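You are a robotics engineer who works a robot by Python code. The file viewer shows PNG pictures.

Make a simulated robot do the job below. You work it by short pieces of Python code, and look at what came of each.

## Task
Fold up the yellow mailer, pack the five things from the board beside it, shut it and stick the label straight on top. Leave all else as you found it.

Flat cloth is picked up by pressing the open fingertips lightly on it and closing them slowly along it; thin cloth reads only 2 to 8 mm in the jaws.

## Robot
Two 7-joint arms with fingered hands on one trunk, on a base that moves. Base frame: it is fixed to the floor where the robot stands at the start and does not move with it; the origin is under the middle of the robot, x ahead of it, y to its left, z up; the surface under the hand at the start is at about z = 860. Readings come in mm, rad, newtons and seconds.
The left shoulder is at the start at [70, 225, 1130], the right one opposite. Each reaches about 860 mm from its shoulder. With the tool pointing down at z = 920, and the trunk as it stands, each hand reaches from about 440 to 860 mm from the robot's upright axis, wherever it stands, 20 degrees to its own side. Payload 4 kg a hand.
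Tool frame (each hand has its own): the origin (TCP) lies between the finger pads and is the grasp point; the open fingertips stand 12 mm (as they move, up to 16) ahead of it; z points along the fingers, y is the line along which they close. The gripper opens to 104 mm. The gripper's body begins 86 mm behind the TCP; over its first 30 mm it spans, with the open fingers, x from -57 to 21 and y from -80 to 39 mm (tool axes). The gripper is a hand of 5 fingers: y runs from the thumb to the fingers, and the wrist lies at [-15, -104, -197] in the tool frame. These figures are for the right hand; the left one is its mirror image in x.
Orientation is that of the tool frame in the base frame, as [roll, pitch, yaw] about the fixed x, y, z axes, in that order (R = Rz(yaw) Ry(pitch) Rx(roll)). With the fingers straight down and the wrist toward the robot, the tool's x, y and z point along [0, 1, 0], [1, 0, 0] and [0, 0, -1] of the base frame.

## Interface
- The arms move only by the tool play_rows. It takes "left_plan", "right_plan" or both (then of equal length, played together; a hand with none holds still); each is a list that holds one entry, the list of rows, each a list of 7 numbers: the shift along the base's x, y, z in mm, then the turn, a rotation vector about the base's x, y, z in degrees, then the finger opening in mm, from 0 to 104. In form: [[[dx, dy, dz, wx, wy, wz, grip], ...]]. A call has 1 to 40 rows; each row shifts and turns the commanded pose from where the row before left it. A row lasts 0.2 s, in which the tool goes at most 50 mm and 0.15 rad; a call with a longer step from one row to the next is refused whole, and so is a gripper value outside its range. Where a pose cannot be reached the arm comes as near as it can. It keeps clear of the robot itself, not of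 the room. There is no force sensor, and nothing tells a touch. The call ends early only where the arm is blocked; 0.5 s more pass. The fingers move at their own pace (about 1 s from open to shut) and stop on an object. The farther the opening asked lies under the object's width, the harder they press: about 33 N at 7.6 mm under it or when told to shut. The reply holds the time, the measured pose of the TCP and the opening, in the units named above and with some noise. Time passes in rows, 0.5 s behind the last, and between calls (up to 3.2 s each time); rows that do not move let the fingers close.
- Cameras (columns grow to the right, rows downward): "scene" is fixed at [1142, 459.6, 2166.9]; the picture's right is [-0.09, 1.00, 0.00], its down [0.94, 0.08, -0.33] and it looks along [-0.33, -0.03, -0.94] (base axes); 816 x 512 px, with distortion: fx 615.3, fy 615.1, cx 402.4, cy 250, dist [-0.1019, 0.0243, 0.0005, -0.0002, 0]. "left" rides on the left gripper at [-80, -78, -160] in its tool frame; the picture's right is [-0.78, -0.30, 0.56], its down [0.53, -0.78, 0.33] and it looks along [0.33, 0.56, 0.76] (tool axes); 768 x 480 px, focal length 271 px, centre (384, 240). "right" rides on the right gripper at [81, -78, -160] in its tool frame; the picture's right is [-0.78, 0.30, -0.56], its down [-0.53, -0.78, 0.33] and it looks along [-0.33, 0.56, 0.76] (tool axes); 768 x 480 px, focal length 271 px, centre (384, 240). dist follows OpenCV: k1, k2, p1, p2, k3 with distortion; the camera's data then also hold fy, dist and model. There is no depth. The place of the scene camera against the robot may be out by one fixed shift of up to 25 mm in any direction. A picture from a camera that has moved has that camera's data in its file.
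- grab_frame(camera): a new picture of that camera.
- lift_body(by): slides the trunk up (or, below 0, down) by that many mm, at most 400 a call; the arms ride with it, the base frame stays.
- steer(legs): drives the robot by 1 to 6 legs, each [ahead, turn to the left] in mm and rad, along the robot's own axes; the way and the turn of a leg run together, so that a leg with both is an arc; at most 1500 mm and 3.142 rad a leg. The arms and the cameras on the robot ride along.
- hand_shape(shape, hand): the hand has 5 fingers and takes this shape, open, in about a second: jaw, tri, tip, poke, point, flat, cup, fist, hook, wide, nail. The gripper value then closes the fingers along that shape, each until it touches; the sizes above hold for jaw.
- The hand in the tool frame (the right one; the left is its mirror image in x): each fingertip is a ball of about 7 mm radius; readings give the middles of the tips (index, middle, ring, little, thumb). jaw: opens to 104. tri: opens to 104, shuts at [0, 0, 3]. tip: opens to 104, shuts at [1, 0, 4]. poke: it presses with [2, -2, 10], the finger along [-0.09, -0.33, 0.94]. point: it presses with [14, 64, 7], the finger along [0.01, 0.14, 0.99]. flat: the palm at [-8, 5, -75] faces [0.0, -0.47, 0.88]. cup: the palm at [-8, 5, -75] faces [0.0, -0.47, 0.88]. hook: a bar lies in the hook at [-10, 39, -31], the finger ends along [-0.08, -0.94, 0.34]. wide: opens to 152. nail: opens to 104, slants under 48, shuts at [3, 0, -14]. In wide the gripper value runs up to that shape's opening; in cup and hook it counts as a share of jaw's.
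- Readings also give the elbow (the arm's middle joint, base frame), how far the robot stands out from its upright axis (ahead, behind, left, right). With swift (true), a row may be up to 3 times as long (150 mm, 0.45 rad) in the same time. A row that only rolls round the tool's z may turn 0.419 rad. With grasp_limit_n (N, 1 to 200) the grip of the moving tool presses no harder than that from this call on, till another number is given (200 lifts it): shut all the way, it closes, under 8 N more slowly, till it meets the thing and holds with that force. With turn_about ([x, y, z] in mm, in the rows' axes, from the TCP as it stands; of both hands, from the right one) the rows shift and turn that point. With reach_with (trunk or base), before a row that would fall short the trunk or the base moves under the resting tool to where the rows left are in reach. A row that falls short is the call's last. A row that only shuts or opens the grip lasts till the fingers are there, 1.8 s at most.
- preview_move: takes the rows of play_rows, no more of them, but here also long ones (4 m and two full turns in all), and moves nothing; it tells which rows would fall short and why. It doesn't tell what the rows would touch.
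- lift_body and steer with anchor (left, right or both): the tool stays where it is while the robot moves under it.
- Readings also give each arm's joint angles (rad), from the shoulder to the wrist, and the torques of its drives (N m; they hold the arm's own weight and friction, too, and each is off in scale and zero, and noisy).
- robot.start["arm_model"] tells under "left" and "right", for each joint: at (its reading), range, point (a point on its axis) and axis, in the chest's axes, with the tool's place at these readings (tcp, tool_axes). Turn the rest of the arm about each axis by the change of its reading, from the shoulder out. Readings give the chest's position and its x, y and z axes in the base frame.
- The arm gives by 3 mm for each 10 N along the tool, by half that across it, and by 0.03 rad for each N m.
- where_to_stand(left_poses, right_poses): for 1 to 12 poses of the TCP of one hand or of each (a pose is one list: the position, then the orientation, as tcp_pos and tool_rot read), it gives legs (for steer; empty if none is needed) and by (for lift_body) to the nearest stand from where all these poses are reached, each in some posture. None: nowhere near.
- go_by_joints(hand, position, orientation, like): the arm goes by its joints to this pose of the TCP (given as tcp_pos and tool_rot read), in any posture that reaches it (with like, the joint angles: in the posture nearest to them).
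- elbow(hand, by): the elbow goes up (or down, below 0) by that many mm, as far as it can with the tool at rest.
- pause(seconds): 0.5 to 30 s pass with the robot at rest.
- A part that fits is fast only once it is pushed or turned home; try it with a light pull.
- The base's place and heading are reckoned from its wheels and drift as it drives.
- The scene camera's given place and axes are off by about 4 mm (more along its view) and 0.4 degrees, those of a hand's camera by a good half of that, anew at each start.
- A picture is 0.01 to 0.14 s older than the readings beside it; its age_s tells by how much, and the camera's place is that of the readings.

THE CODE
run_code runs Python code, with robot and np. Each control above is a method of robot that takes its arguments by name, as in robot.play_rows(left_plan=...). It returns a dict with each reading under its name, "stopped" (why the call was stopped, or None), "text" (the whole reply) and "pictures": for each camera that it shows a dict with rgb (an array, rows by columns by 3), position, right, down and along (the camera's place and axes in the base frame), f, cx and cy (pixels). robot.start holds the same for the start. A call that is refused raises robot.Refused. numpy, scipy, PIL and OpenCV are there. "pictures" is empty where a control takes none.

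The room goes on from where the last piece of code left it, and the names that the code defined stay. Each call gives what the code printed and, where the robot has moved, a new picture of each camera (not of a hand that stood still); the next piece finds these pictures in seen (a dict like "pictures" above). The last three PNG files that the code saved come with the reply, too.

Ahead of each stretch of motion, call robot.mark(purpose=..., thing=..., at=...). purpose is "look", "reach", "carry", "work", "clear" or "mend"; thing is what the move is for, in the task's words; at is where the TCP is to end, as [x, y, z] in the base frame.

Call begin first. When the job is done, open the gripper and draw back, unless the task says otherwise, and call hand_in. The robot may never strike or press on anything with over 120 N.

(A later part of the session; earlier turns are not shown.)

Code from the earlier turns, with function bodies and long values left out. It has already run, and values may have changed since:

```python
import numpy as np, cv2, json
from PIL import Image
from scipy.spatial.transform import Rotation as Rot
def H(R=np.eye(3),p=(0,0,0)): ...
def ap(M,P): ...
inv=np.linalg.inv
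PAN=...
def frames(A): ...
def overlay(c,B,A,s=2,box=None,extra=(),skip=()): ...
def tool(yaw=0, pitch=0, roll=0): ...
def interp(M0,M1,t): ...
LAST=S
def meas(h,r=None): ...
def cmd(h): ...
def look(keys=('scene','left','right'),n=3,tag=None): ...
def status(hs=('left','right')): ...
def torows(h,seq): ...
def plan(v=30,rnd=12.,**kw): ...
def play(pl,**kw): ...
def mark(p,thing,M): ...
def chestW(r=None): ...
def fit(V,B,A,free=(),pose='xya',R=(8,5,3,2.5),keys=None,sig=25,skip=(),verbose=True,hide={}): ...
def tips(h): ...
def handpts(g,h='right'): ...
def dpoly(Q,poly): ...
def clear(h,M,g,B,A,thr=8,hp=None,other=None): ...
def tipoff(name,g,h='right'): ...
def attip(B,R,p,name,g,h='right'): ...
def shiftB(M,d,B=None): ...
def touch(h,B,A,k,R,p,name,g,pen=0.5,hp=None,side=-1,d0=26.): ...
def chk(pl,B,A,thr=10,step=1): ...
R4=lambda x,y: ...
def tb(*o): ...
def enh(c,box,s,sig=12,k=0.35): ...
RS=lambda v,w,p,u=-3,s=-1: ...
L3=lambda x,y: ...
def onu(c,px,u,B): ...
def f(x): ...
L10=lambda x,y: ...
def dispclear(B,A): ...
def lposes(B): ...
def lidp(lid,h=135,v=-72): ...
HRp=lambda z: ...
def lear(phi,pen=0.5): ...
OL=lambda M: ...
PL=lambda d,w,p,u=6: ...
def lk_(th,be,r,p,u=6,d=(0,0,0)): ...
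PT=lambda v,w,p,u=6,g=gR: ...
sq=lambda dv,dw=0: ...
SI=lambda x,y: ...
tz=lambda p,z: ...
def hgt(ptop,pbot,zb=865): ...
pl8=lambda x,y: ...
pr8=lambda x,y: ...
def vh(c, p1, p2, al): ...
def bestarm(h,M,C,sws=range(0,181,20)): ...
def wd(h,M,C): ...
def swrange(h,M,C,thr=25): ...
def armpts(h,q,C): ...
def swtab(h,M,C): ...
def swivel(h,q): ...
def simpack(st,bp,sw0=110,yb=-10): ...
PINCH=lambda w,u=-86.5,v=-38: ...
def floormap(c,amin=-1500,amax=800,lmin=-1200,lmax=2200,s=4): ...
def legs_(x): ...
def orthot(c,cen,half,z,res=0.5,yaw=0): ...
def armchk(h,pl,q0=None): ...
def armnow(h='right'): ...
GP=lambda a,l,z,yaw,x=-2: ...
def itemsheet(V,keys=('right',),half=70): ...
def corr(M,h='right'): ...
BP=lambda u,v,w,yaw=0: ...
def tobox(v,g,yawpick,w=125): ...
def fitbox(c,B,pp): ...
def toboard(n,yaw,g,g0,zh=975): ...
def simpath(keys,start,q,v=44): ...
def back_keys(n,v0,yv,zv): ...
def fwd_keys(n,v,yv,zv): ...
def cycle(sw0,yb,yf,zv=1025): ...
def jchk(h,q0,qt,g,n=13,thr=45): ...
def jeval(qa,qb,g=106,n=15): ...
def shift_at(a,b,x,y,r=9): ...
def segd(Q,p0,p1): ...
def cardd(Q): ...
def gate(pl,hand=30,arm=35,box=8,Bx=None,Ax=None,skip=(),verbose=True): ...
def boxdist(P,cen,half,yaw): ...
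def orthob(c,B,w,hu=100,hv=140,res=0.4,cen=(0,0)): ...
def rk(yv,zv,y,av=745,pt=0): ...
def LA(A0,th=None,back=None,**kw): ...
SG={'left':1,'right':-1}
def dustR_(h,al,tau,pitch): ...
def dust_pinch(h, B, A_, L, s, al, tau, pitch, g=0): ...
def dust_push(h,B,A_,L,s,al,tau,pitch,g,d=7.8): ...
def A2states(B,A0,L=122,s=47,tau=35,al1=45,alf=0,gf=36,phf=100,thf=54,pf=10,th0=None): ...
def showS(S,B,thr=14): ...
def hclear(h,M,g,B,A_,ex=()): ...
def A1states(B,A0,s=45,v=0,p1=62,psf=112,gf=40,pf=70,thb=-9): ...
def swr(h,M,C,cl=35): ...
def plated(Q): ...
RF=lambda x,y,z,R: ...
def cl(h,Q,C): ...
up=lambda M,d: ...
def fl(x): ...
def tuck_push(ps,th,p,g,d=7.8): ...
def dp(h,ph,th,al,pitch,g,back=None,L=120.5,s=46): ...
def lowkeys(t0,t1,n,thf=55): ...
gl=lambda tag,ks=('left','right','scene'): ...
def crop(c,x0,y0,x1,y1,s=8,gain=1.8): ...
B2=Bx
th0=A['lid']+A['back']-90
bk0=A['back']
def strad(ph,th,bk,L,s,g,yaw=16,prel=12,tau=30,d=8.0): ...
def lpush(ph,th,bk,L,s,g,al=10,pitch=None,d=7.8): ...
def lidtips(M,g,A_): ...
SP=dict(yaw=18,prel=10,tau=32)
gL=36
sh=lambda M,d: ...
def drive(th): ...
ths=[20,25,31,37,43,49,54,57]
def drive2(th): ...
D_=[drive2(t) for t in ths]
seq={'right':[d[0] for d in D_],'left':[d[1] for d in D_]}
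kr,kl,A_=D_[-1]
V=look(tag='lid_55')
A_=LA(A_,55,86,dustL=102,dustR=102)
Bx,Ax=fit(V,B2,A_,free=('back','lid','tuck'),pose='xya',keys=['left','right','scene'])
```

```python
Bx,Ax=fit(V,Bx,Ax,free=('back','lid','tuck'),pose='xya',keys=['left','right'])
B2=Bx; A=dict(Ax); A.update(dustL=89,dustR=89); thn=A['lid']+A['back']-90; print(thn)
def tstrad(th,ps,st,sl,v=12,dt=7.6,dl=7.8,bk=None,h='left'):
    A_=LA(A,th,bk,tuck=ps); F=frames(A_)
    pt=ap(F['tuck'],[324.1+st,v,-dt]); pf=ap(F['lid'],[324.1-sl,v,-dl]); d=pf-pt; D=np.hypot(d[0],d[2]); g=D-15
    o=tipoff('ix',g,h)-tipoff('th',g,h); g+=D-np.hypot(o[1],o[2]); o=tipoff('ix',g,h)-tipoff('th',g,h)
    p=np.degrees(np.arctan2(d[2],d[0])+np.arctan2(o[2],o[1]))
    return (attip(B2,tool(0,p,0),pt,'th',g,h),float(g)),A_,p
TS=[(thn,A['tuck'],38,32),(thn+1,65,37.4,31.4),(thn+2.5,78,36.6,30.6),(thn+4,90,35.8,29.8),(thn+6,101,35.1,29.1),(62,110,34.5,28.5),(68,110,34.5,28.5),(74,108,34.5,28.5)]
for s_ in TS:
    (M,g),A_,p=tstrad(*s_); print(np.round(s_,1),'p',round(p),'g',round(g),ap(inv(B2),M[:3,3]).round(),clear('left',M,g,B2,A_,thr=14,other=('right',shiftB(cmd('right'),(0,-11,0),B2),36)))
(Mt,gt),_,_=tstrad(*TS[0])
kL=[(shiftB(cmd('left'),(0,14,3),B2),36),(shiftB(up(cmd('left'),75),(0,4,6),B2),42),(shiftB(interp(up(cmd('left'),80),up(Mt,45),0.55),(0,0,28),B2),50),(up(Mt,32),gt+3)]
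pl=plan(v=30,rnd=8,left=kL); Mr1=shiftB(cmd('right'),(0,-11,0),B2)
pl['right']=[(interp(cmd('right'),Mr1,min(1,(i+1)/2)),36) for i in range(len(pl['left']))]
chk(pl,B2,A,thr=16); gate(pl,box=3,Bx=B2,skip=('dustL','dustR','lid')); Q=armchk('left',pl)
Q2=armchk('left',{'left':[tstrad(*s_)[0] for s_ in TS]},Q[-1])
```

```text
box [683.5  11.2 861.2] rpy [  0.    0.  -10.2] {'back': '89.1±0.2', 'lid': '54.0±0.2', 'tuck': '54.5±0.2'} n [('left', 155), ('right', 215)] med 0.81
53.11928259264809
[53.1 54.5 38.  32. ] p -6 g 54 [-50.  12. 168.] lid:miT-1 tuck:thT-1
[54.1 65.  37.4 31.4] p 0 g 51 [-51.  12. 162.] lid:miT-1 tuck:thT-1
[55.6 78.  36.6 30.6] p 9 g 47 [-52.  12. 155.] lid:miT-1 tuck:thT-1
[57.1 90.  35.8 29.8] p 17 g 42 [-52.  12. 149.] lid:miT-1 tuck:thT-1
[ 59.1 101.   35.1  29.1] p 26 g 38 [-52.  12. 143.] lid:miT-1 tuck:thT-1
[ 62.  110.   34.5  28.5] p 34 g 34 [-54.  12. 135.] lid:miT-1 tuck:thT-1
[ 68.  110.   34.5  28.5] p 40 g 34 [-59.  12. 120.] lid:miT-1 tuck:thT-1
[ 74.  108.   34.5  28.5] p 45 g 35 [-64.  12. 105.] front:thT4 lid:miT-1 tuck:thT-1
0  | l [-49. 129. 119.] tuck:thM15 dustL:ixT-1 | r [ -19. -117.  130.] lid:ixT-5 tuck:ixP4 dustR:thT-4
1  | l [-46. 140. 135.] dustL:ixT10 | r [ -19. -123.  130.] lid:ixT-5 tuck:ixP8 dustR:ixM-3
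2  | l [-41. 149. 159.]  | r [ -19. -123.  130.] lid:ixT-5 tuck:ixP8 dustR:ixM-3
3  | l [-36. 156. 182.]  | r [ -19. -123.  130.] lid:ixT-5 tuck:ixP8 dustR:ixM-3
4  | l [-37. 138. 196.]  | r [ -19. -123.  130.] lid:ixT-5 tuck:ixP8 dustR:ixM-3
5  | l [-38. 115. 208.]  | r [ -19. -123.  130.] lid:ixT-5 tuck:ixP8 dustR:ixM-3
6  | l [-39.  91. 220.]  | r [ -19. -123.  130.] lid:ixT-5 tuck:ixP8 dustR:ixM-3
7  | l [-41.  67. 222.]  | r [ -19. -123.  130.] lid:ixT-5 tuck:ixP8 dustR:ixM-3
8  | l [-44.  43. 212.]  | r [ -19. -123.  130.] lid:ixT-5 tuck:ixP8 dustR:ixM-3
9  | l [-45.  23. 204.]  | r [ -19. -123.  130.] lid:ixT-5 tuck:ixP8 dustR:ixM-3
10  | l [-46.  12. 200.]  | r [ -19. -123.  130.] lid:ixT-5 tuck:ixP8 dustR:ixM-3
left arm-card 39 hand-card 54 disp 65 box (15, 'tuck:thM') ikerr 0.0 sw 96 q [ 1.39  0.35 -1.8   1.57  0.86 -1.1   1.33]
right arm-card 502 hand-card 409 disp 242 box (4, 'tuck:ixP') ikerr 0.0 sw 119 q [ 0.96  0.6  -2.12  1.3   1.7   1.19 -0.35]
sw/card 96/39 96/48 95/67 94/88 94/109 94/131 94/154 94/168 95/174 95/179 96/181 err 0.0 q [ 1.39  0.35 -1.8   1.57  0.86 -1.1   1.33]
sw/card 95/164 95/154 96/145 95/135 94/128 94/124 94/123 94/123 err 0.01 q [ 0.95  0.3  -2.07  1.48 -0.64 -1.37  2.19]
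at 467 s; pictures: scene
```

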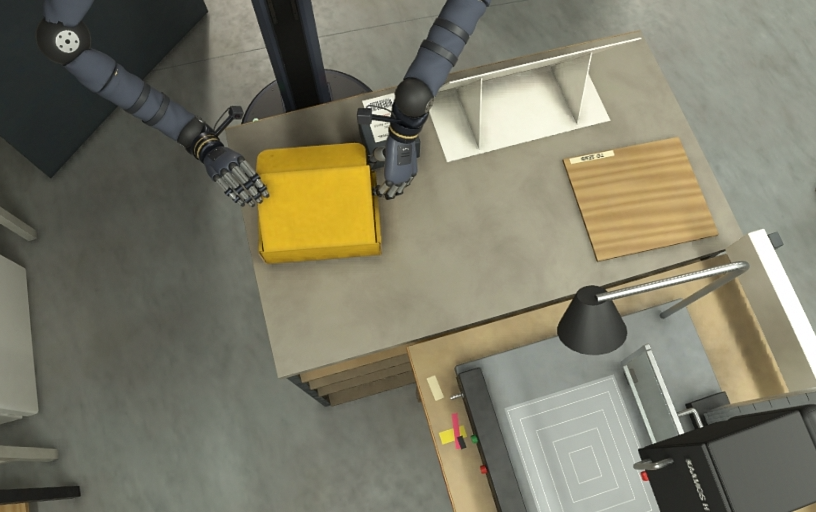

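```python
mark('reach',"mailer's tuck flap",Mt); play(pl); status()
V=look(tag='pre_tuckin')
Bx,Ax=fit(V,B2,A,free=('back','lid','tuck'),pose='xya',keys=['left','right'])
for h in SG: print(h,np.array(LAST[h+'_fingertips']).round(1).tolist())
Image.fromarray(overlay(V['right'],Bx,Ax,s=2)).save('a.png'); Image.fromarray(overlay(V['left'],Bx,Ax,s=2)).save('b.png')
```

```text
t 469.3 stopped None
left T [ 638.1   31.7 1060.9] err [-1.9 -0.3  0.2] rot err [0.2 0.  0.3] grip 56.3 q [ 1.41  0.34 -1.82  1.58  0.87 -1.1   1.34] elbow [ 465.  341. 1363.]
right T [ 643.3 -107.3  993.6] err [ 1.  -0.7  2.2] rot err [ 0.1 -0.1 -0.2] grip 36.8 q [ 0.96  0.61 -2.12  1.32  1.7   1.18 -0.36] elbow [ 353. -374. 1247.]
box [684.3  10.3 861.2] rpy [  0.   0. -10.] {'back': '90.4±0.2', 'lid': '52.5±0.3', 'tuck': '54.5±0.3'} n [('left', 128), ('right', 225)] med 1.01
left [[-5.5, 35.5, 4.2], [11.0, 34.9, 4.1], [27.8, 36.3, -0.2], [42.7, 37.6, -11.9], [-0.4, -37.1, 3.5]]
right [[5.9, 26.0, 4.0], [-11.0, 25.8, 4.7], [-28.0, 25.9, 0.4], [-41.6, 26.6, -12.3], [0.5, -26.1, 2.2]]
at 469 s; pictures: scene, right, left, a.png, b.png
```

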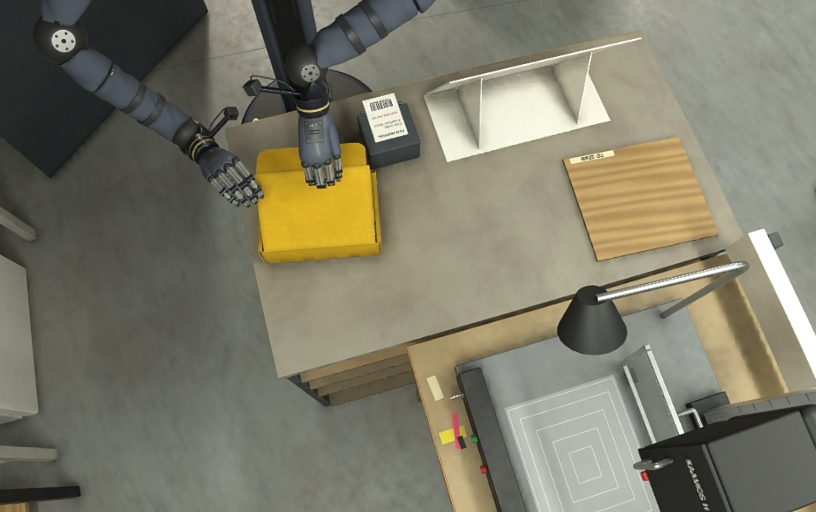

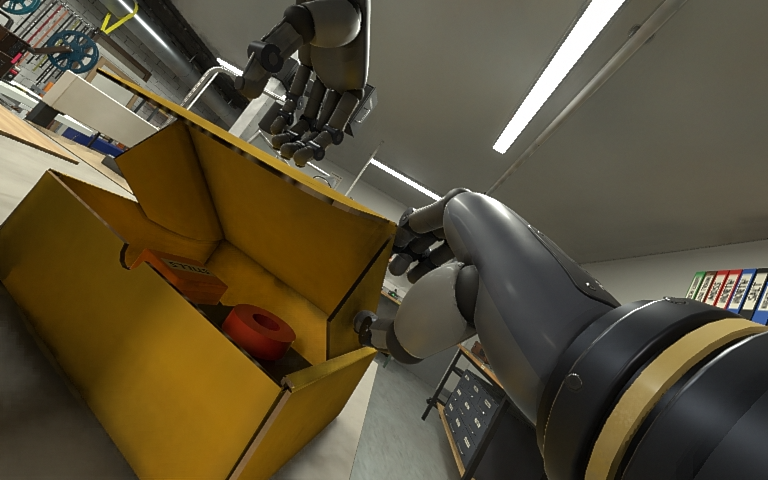

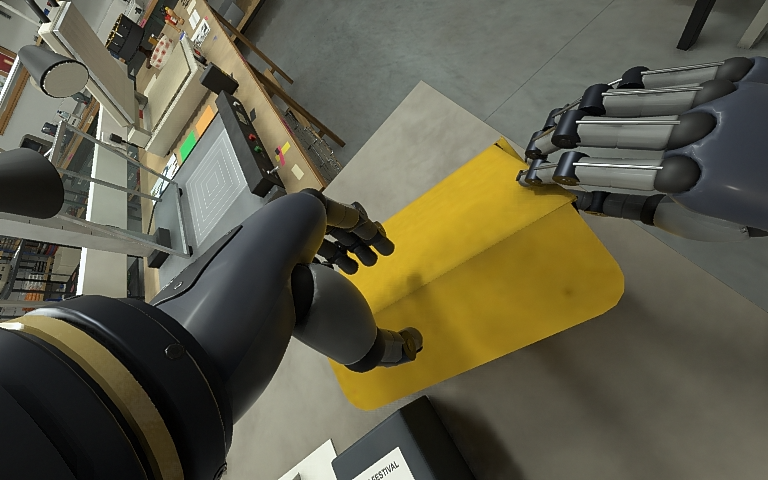

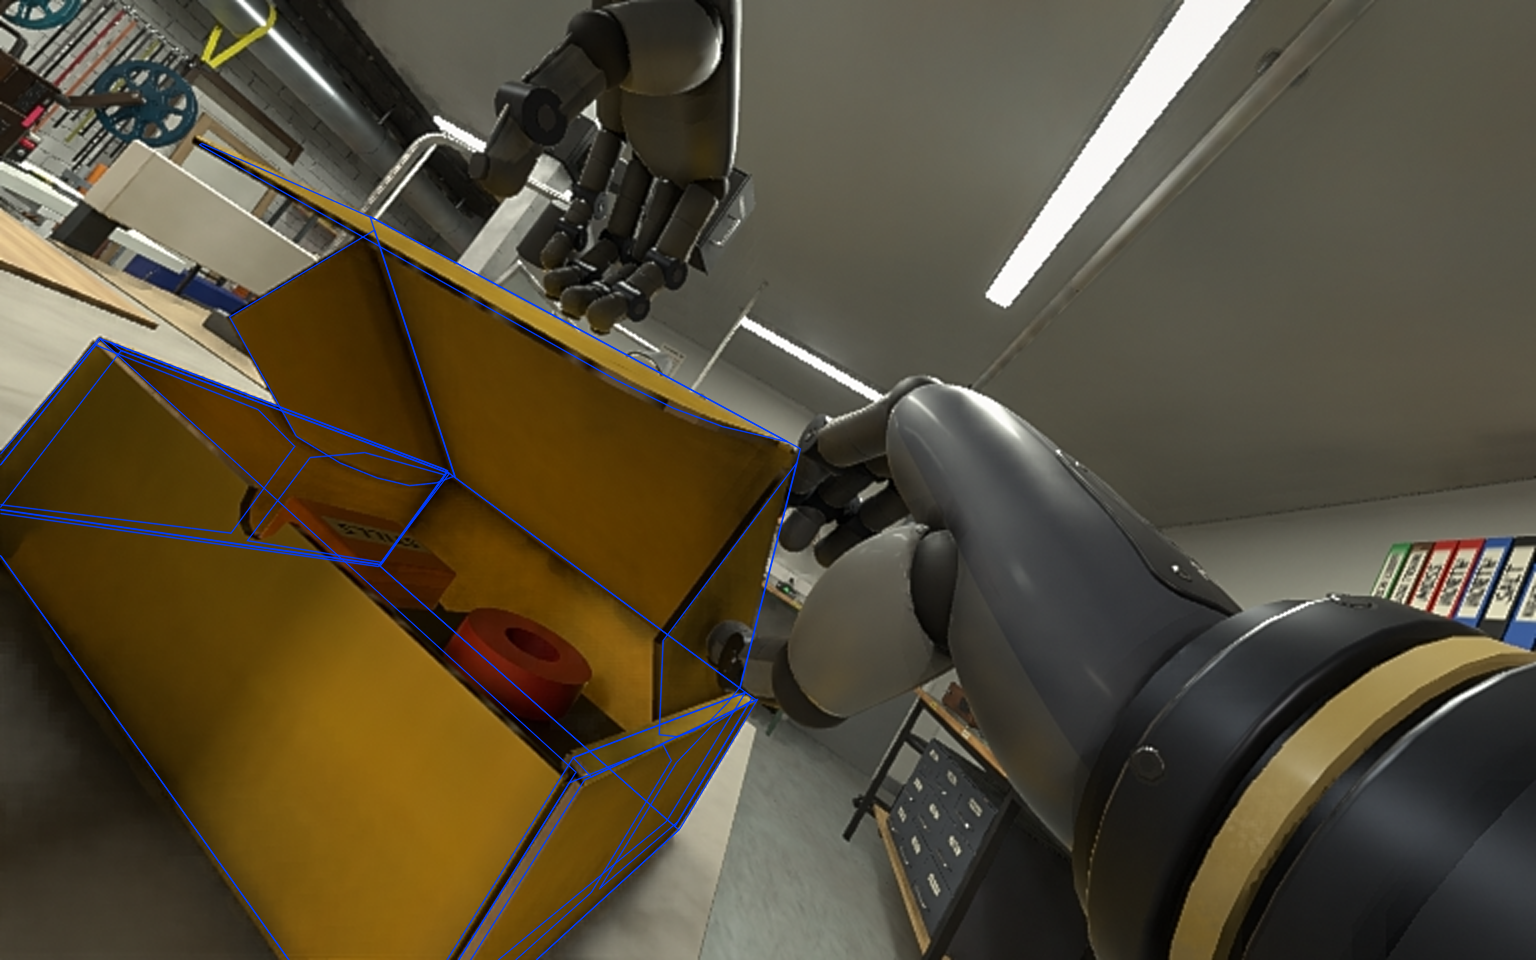

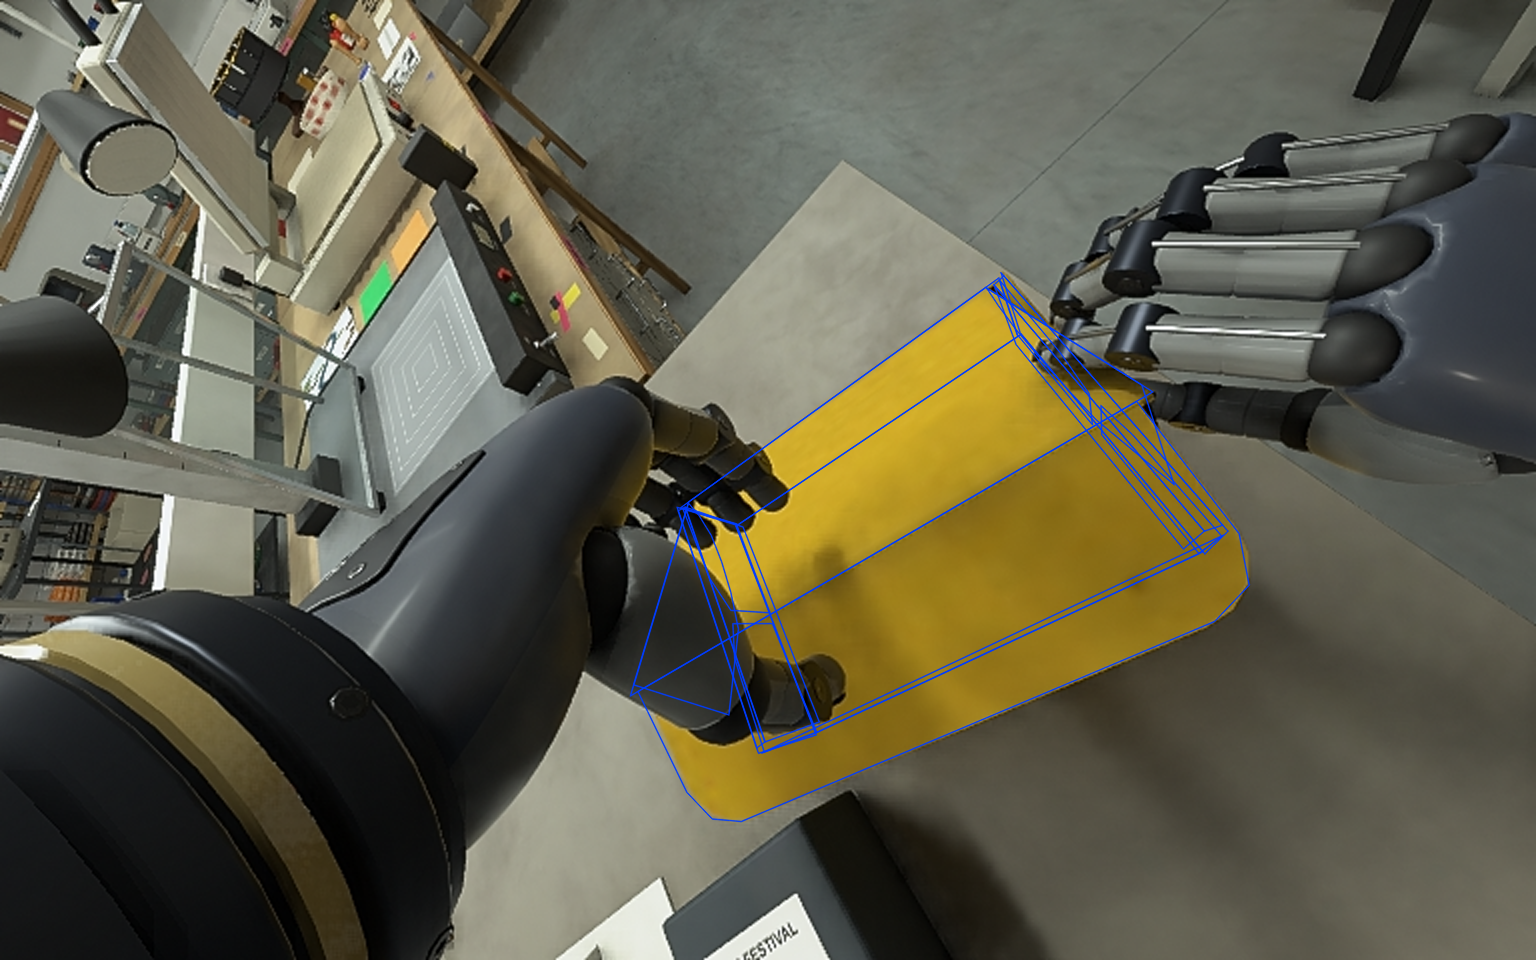

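```python
B2=Bx; A=dict(Ax); A.update(dustL=89,dustR=89); thn=A['lid']+A['back']-90
dcl=(cmd('left')[:3,3]-meas('left')[:3,3])*0.7
TS=[(thn,A['tuck'],38,32),(thn+1,65,37.4,31.4),(thn+2,77,36.6,30.6),(thn+3.2,89,35.8,29.8),(thn+4.7,100,35.1,29.1),(59,110,34.5,28.5)]
K=[tstrad(*s_,v=10) for s_ in TS]; KL=[(H(p=dcl)@k[0][0],round(k[0][1])) for k in K]; print([k[1] for k in KL])
g0=KL[0][1]
sl=[(up(KL[0][0],22),g0),(up(KL[0][0],9),g0),(up(KL[0][0],2),g0),(KL[0][0],g0)]
Mr0=cmd('right'); Mr2=shiftB(Mr0,(-2,-50,14),B2)
sr=[(Mr0,36)]*3+[(shiftB(Mr0,(1,-4,3),B2),36),(shiftB(Mr0,(1,-16,7),B2),36),(shiftB(Mr0,(0,-33,11),B2),36),(shiftB(Mr0,(-1,-46,13),B2),36),(Mr2,36)]
sl+=[(interp(KL[0][0],KL[1][0],0.5),g0)]+KL[1:]+[KL[-1]]
sr+=[sr[-1]]*(len(sl)-len(sr)); seq={'left':sl,'right':sr}
print([np.round(r,1).tolist() for r in torows('left',sl)])
if gate(seq,box=3,Bx=B2,skip=('dustL','dustR','lid','tuck')):
    mark('work',"fold the tuck flap in",KL[-1][0]); play(seq,grasp_limit_n=15); status()
V=look(tag='tuck_110')
Bx,Ax=fit(V,B2,K[-1][1],free=('back','lid','tuck'),pose='xya',keys=['left','right','scene'])
print(np.array(LAST['left_fingertips']).round(1).tolist())
Image.fromarray(overlay(V['right'],Bx,Ax,s=2)).save('a.png'); Image.fromarray(overlay(V['left'],Bx,Ax,s=2)).save('b.png')
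```

```text
[54, 51, 47, 43, 38, 34]
[[0.2, -3.1, -9.7, -0.0, 0.1, 0.3, 54.0], [-1.5, -0.3, -12.9, 0.0, 0.0, 0.0, 54.0], [-0.8, -0.1, -7.0, 0.0, 0.0, 0.0, 54.0], [-0.2, -0.0, -2.0, 0.0, 0.0, 0.0, 54.0], [-0.6, -0.1, -2.7, 0.6, -3.3, -0.0, 54.0], [-0.6, -0.1, -2.7, 0.6, -3.3, 0.0, 51.0], [-0.3, -0.1, -5.5, 1.3, -7.6, -0.0, 47.0], [0.1, 0.0, -5.4, 1.4, -7.9, -0.0, 43.0], [0.1, 0.0, -5.4, 1.4, -7.7, 0.0, 38.0], [0.5, 0.1, -4.3, 1.3, -7.1, 0.0, 34.0], [0.0, 0.0, 0.0, 0.0, 0.0, 0.0, 34.0]]
left arm-card 125 hand-card 218 disp 118 box (47, 'front:thT') ikerr 0.0 sw 93 q [ 1.09  0.37 -1.96  1.66 -0.28 -1.25  1.95]
right arm-card 508 hand-card 414 disp 247 box (23, 'brR:thT') ikerr 0.0 sw 125 q [ 1.    0.73 -2.16  1.38  1.64  1.2  -0.3 ]
t 472.8 stopped None
left T [ 635.1   29.2 1003.2] err [-1.  -0.1  0.1] rot err [-0.2  0.2 -0.1] grip 30.4 q [ 1.1   0.37 -1.96  1.67 -0.28 -1.24  1.96] elbow [ 432.  350. 1269.]
right T [ 632.4 -155.  1005.1] err [ 0.4  0.4 -0.3] rot err [ 0.1 -0.1 -0.2] grip 37.8 q [ 1.    0.72 -2.16  1.36  1.64  1.2  -0.29] elbow [ 337. -404. 1270.]
box [700.7   5.6 861.2] rpy [  0.   0. -12.] {'back': '93.0±0.5', 'lid': '58.9±0.5', 'tuck': '91.2±0.7'} n [('left', 169), ('right', 148), ('scene', 403)] med 0.99
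[[-6.3, 20.9, 2.7], [10.2, 22.5, 4.2], [27.9, 20.3, 0.3], [42.9, 19.0, -12.2], [0.5, -21.6, 3.0]]
at 473 s; pictures: scene, right, left, a.png, b.png
```

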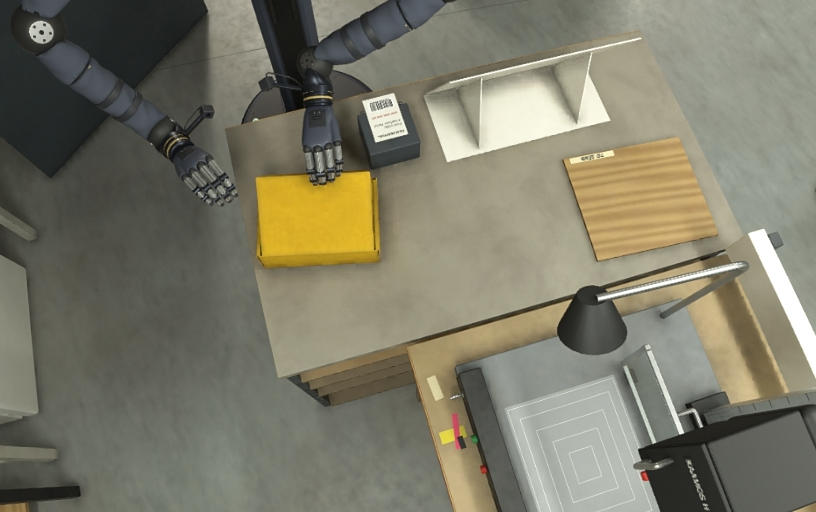

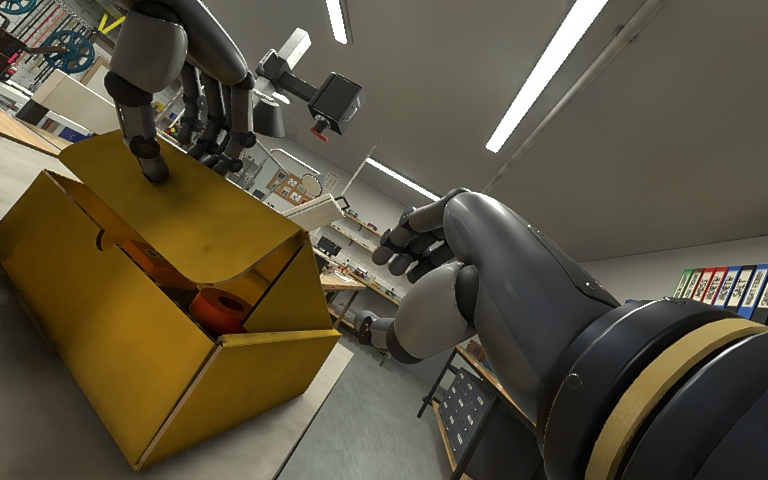

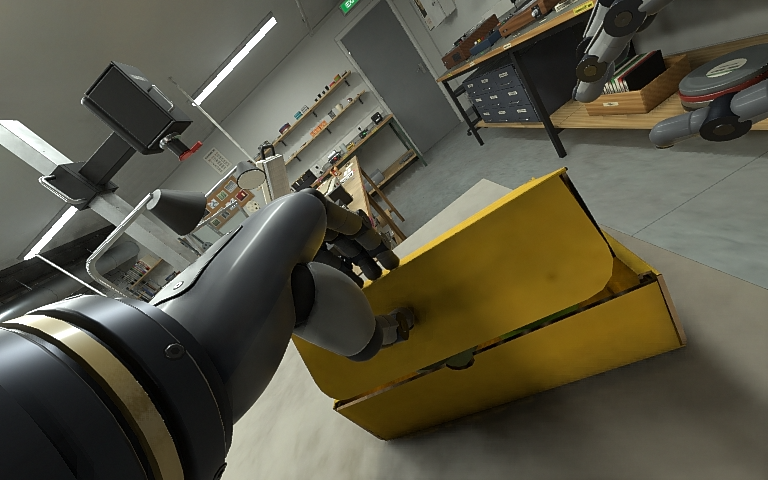

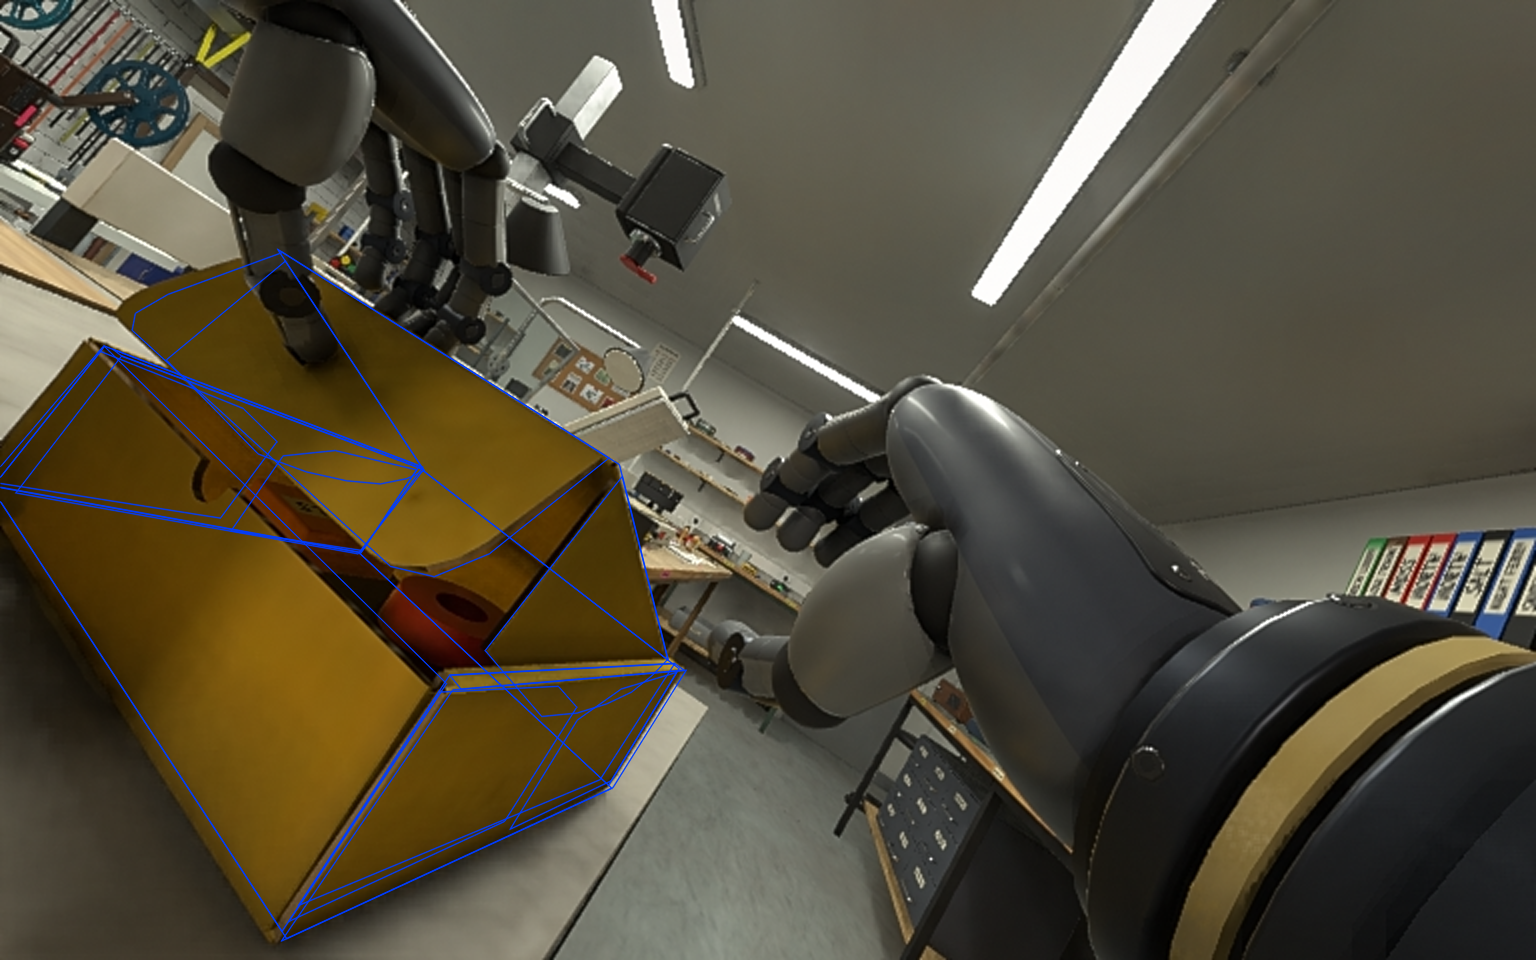

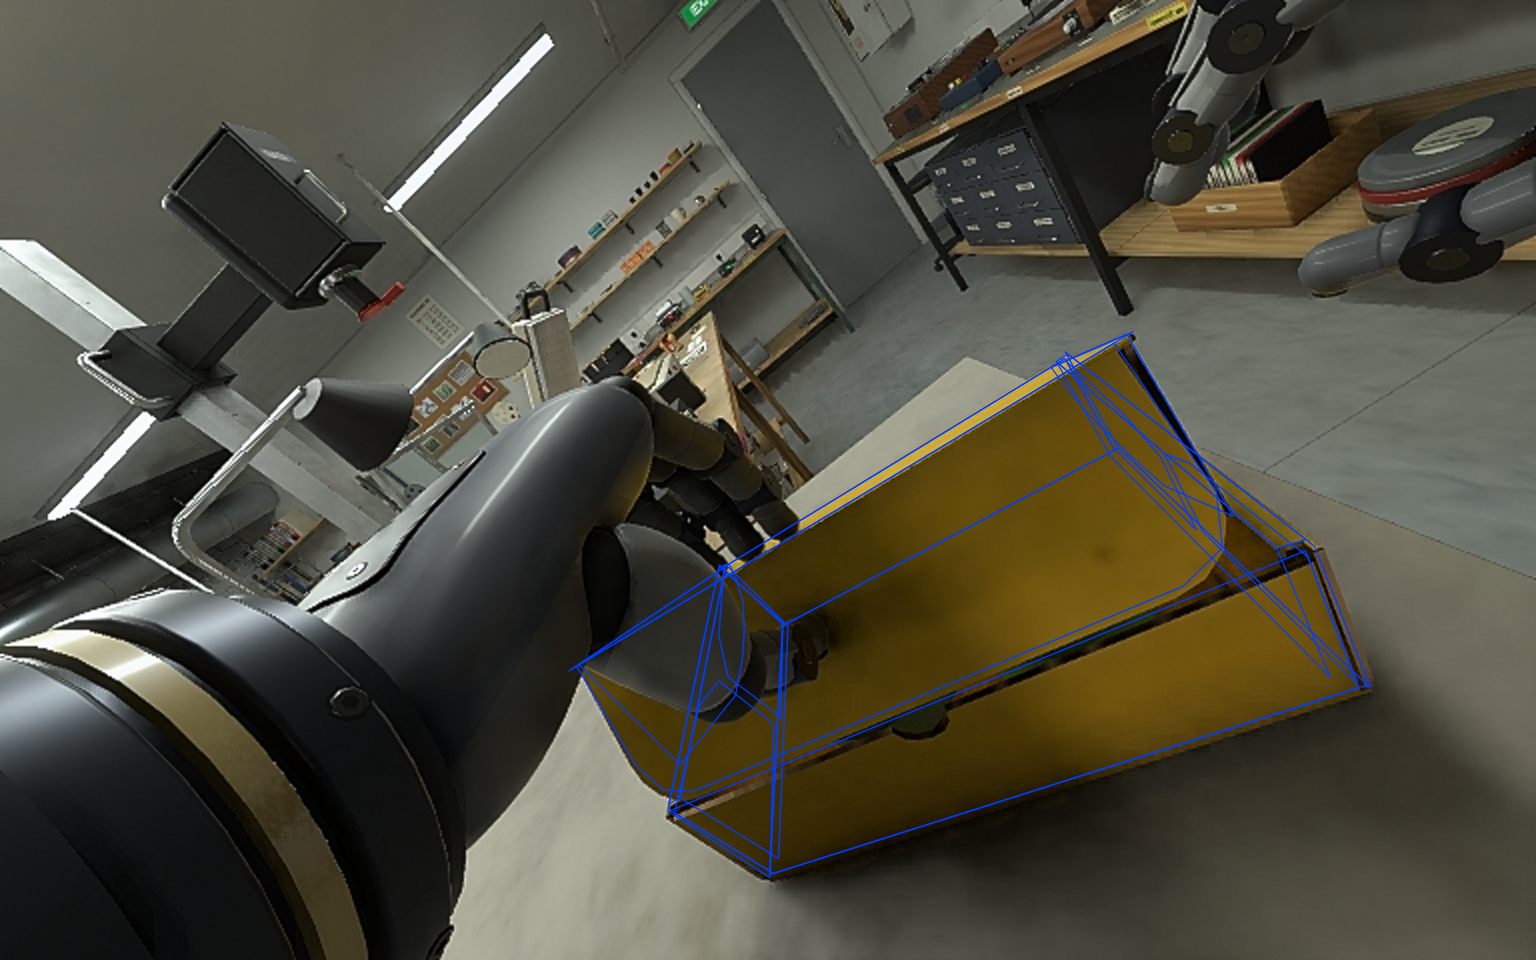

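```python
V=look(tag='tuck_90',n=4)
Bx,Ax=fit(V,Bx,LA(Ax,62,90,front=88.5),free=('back','lid','tuck'),pose='xya',keys=['left','right'])
Bs,As=fit(V,Bx,Ax,free=('back','lid'),pose='xya',keys=['scene'])
Vq=gl('pre_tuckin'); fit(Vq,B2,A,free=('back','lid'),pose='xya',keys=['scene'])
for k in ('tuck','lid'): print(k,(ap(inv(Bx@frames(Ax)[k]),tips('left'))-[324.1,0,0]).round(1).tolist())
print('tip',ap(frames(Ax)['tuck'],[391.4,0,0]).round(1),'wall',ap(frames(Ax)['front'],[-159.2,0,0]).round(1))
Image.fromarray(overlay(V['right'],Bx,Ax,s=3,box=(0,90,420,480))).save('a.png'); Image.fromarray(overlay(V['left'],Bx,Ax,s=3,box=(270,130,720,460))).save('b.png')
```

```text
box [697.4   6.6 861.2] rpy [  0.    0.  -11.5] {'back': '90.7±0.4', 'lid': '61.2±0.5', 'tuck': '90.8±1.0'} n [('left', 199), ('right', 186)] med 0.98
box [701.6   4.2 861.2] rpy [  0.   0. -12.] {'back': '92.0±0.8', 'lid': '59.9±0.6'} n [('scene', 421)] med 0.75
box [688.7   9.  861.2] rpy [  0.    0.  -10.5] {'back': '90.4±0.7', 'lid': '48.6±1.4'} n [('scene', 383)] med 0.72
tuck [[-6.5, 3.9, 15.1], [-6.8, 20.4, 16.9], [-6.8, 38.0, 12.0], [-12.1, 52.9, 0.4], [29.8, 9.7, -7.3]]
lid [[-15.0, 3.9, -6.7], [-16.8, 20.4, -7.0], [-11.9, 38.0, -6.9], [-0.2, 52.9, -12.1], [6.9, 9.7, 29.9]]
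tip [-93.3   0.   91.7] wall [-86.7   0.   74.5]
at 473 s; pictures: a.png, b.png
```

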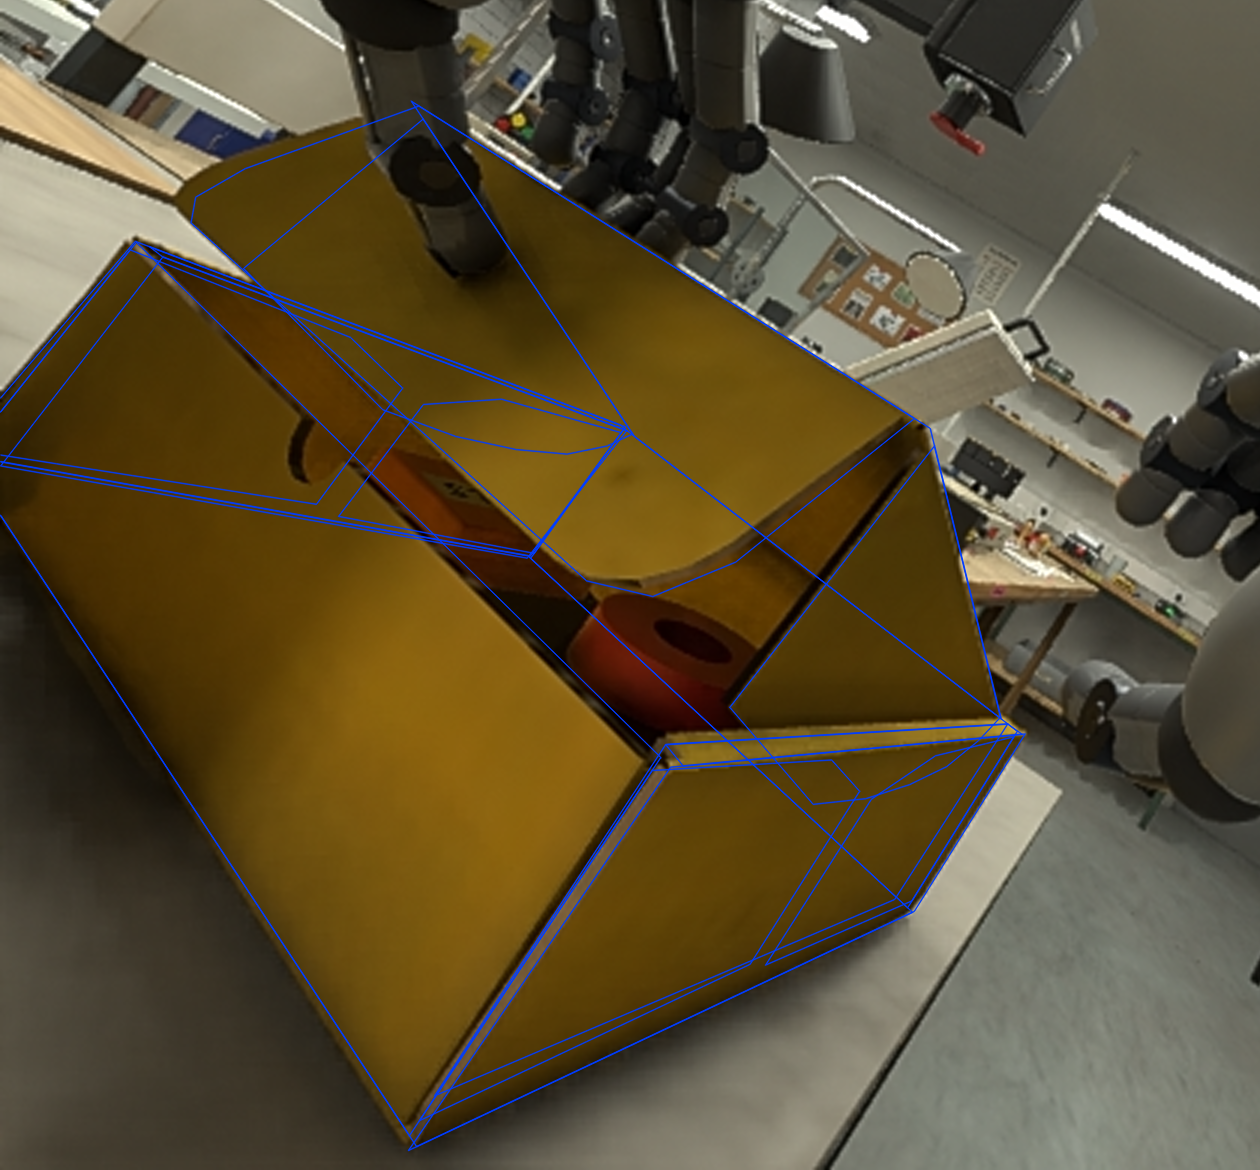

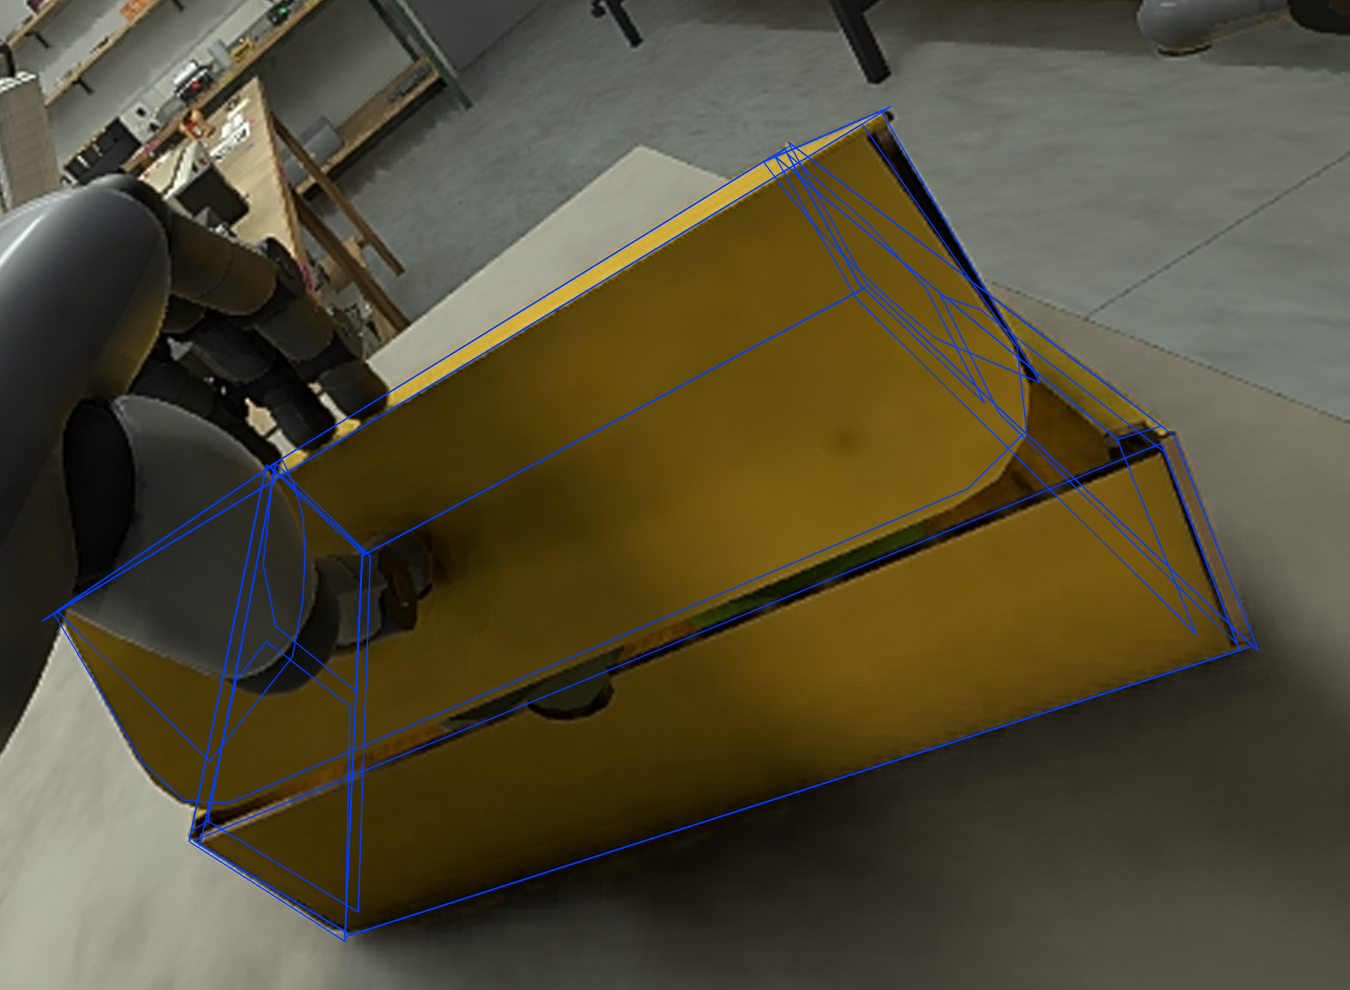

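```python
B2=Bx; A=dict(Ax); thn=A['lid']+A['back']-90
Rc=(inv(B2)@cmd('right'))[:3,:3]; q0=np.array(LAST['right_joint angles']); C=chestW(); res=[]
def mind(M,g,h='right',ex=('back',),Bx=None,Ax=None):
    Pn,Rn,Nn=handpts(g,h); Wp=ap(M,Pn); F=frames(A if Ax is None else Ax); Bx=B2 if Bx is None else Bx; best=(1e9,'')
    for k in ('lid','tuck','dustR','dustL','brR','outR','front','back','brL','outL'):
        if k in ex: continue
        d=dpoly(ap(inv(Bx@F[k]),Wp),PAN[k])-Rn
        if d.min()<best[0]: best=(round(float(d.min()),1),k+':'+Nn[d.argmin()])
    return best,round(float((Wp[:,2]-Rn).min()-860))
for yaw in (0,15,30):
  for pitch in (0,15,30):
    for roll in (30,45,60):
      for g in (80,104):
        R=tool(yaw,pitch,roll); M=touch('right',B2,A,'back',R,(84.7+48,-88),'ix',g,pen=0)
        b,zt=mind(M,g); Pn,Rn,Nn=handpts(g,'right'); d=dpoly(ap(inv(B2@frames(A)['back'])@M,Pn),PAN['back'])-Rn
        if b[0]>3 and zt>8:
            ang=np.degrees(np.linalg.norm(Rot.from_matrix(R@Rc.T).as_rotvec())); res.append((round(ang),yaw,pitch,roll,g,b,zt,Nn[d.argmin()],ap(inv(B2)@M,Pn[d.argmin()]).round()))
for r in sorted(res,key=lambda x:x[0]): print(r)
```

```text
(73, 30, 0, 45, 104, (4.3, 'lid:ixM'), 20, np.str_('ixT'), array([ 92., -88.,  48.]))
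(81, 30, 0, 60, 104, (6.0, 'outR:ixP'), 11, np.str_('ixT'), array([ 92., -88.,  48.]))
at 473 s; pictures: none, as the robot has not moved
```

```python
res=[]
for yaw in (20,30,40):
  for pitch in (-15,-5,5):
    for roll in (30,40,50):
      for g in (84,104):
        R=tool(yaw,pitch,roll); M=touch('right',B2,A,'back',R,(84.7+55,-88),'ix',g,pen=0)
        b,zt=mind(M,g); Pn,Rn,Nn=handpts(g,'right'); d=dpoly(ap(inv(B2@frames(A)['back'])@M,Pn),PAN['back'])-Rn
        if b[0]>3 and zt>8:
            ang=np.degrees(np.linalg.norm(Rot.from_matrix(R@Rc.T).as_rotvec()))
            dth=min((dpoly(ap(inv(B2@frames(A)[k])@M,Pn),PAN[k])-Rn)[np.char.startswith(Nn,'th')].min() for k in ('brR','outR','dustR','lid'))
            res.append((round(ang),yaw,pitch,roll,g,b,zt,str(Nn[d.argmin()]),ap(inv(B2)@M,Pn[d.argmin()]).round().tolist(),round(dth)))
for r in sorted(res,key=lambda x:x[0]): print(r)
```

```text
(64, 40, 5, 30, 84, (3.1, 'lid:ixM'), 35, 'ixT', [92.0, -88.0, 55.0], 18)
(66, 30, 5, 40, 84, (3.2, 'lid:ixM'), 30, 'ixT', [92.0, -88.0, 55.0], 4)
(69, 40, 5, 40, 84, (5.4, 'lid:ixM'), 30, 'ixT', [92.0, -88.0, 55.0], 18)
(69, 40, 5, 40, 104, (3.7, 'lid:ixM'), 30, 'ixT', [92.0, -88.0, 55.0], 30)
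(71, 30, -5, 30, 84, (3.8, 'lid:ixM'), 35, 'ixT', [92.0, -88.0, 55.0], 5)
(71, 30, 5, 50, 84, (3.6, 'outR:thT'), 25, 'ixT', [92.0, -88.0, 55.0], 4)
(73, 40, -5, 30, 84, (5.1, 'lid:ixM'), 35, 'ixT', [92.0, -88.0, 55.0], 18)
(73, 40, -5, 30, 104, (3.4, 'lid:ixM'), 35, 'ixT', [92.0, -88.0, 55.0], 31)
(74, 40, 5, 50, 84, (7.9, 'lid:ixM'), 25, 'ixT', [92.0, -88.0, 55.0], 17)
(74, 40, 5, 50, 104, (6.4, 'lid:ixM'), 25, 'ixT', [92.0, -88.0, 55.0], 30)
(75, 30, -5, 40, 84, (4.4, 'outR:thT'), 30, 'ixT', [92.0, -88.0, 55.0], 4)
(75, 30, -5, 40, 104, (3.7, 'lid:ixM'), 30, 'ixT', [92.0, -88.0, 55.0], 14)
(77, 40, -5, 40, 84, (7.1, 'lid:ixM'), 30, 'ixT', [92.0, -88.0, 55.0], 18)
(77, 40, -5, 40, 104, (5.5, 'lid:ixM'), 30, 'ixT', [92.0, -88.0, 55.0], 31)
(79, 30, -5, 50, 84, (3.9, 'outR:thT'), 25, 'ixT', [92.0, -88.0, 55.0], 4)
(79, 30, -5, 50, 104, (5.3, 'lid:ixM'), 25, 'ixT', [92.0, -88.0, 55.0], 14)
(81, 30, -15, 30, 84, (4.4, 'outR:thT'), 35, 'ixT', [92.0, -88.0, 55.0], 4)
(81, 30, -15, 30, 104, (4.4, 'lid:ixM'), 35, 'ixT', [92.0, -88.0, 55.0], 15)
(82, 40, -15, 30, 84, (7.2, 'lid:ixM'), 35, 'ixT', [92.0, -88.0, 55.0], 17)
(82, 40, -15, 30, 104, (5.6, 'lid:ixM'), 35, 'ixT', [92.0, -88.0, 55.0], 30)
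(82, 40, -5, 50, 84, (9.2, 'lid:ixM'), 25, 'ixT', [92.0, -88.0, 55.0], 18)
(82, 40, -5, 50, 104, (7.7, 'lid:ixM'), 25, 'ixT', [92.0, -88.0, 55.0], 30)
(84, 30, -15, 40, 84, (3.8, 'outR:thT'), 30, 'ixT', [92.0, -88.0, 55.0], 4)
(84, 30, -15, 40, 104, (5.8, 'lid:ixM'), 30, 'ixT', [92.0, -88.0, 55.0], 15)
(85, 40, -15, 40, 84, (9.0, 'lid:ixM'), 30, 'ixT', [92.0, -88.0, 55.0], 17)
(85, 40, -15, 40, 104, (7.4, 'lid:ixM'), 30, 'ixT', [92.0, -88.0, 55.0], 30)
(88, 30, -15, 50, 84, (3.2, 'outR:thT'), 26, 'ixT', [92.0, -88.0, 55.0], 3)
(88, 30, -15, 50, 104, (7.2, 'lid:ixM'), 26, 'ixT', [92.0, -88.0, 55.0], 14)
(90, 40, -15, 50, 84, (10.8, 'lid:ixM'), 26, 'ixT', [92.0, -88.0, 55.0], 16)
(90, 40, -15, 50, 104, (9.1, 'lid:ixM'), 26, 'ixT', [92.0, -88.0, 55.0], 29)
at 473 s; pictures: none, as the robot has not moved
```

```python
gB=84; Mb=touch('right',B2,A,'back',tool(38,3,42),(84.7+54,-86),'ix',gB,pen=0)
kb=[(shiftB(interp(cmd('right'),Mb,0.55),(8,-38,16),B2),66),(shiftB(Mb,(16,-22,22),B2),gB),(shiftB(Mb,(6,0,0),B2),gB)]
pl=plan(v=30,rnd=8,right=kb); chk(pl,B2,A,thr=16); ok=gate(pl,box=3,Bx=B2); Q=armchk('right',pl); print(Q[::2].round(2))
```

```text
0  | r [ -27. -172.  141.] 
1  | r [ -19. -174.  136.] 
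2  | r [  -9. -176.  130.] 
3  | r [   1. -178.  124.] 
4  | r [  11. -179.  117.] 
5  | r [  21. -181.  111.] 
6  | r [  32. -177.  104.] 
7  | r [  42. -169.   96.] 
8  | r [  53. -160.   88.] back:miT16 outR:miT13 brR:miT14
9  | r [  63. -152.   80.] back:ixT12 lid:ixT11 beR:ixT15 outR:ixT12 brR:ixT13 inR:ixT13 dustR:ixT13
10  | r [  72. -143.   71.] back:ixT14 lid:ixT15
11  | r [  68. -130.   58.] back:ixT10 lid:ixT14
12  | r [  64. -121.   50.] back:ixT6 lid:ixM12 beR:thT16 outR:thT13
right arm-card 540 hand-card 446 disp 299 box (6, 'back:ixT') ikerr 34.3 sw -162 q [ 1.03  0.16 -2.51  0.13  0.63  0.91  2.04]
right hand would fall short: row 10, 11, 12 (row 10: the arm is stretched; short by 8.0 mm and 0.052 rad; the last pose is in reach with the trunk moved by -100.0 mm; with reach_with the robot looks for a place from which the rows are in reach)
right fingertips at the last pose, as now bent (base frame): [[744.0, 165.0, 914.0], [754.0, 157.0, 903.0], [765.0, 148.0, 895.0], [780.0, 135.0, 894.0], [
GATE: not played
sw/card 126/562 127/570 129/580 131/590 135/600 140/610 145/614 147/612 149/597 168/565 -152/556 -153/546 -162/540 err 34.26 q [ 1.03  0.16 -2.51  0.13  0.63  0.91  2.04]
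[[ 1.02  0.73 -2.17  1.36  1.65  1.15 -0.24]
 [ 1.12  0.73 -2.23  1.32  1.62  0.95 -0.01]
 [ 1.23  0.67 -2.34  1.21  1.51  0.78  0.38]
 [ 1.3   0.53 -2.52  0.98  1.31  0.75  0.92]
 [ 1.17  0.34 -2.52  0.5   0.88  0.86  1.61]
 [ 1.06  0.19 -2.51  0.13  0.62  0.96  2.04]
 [ 1.03  0.16 -2.51  0.13  0.63  0.91  2.04]]
at 473 s; pictures: scene
```

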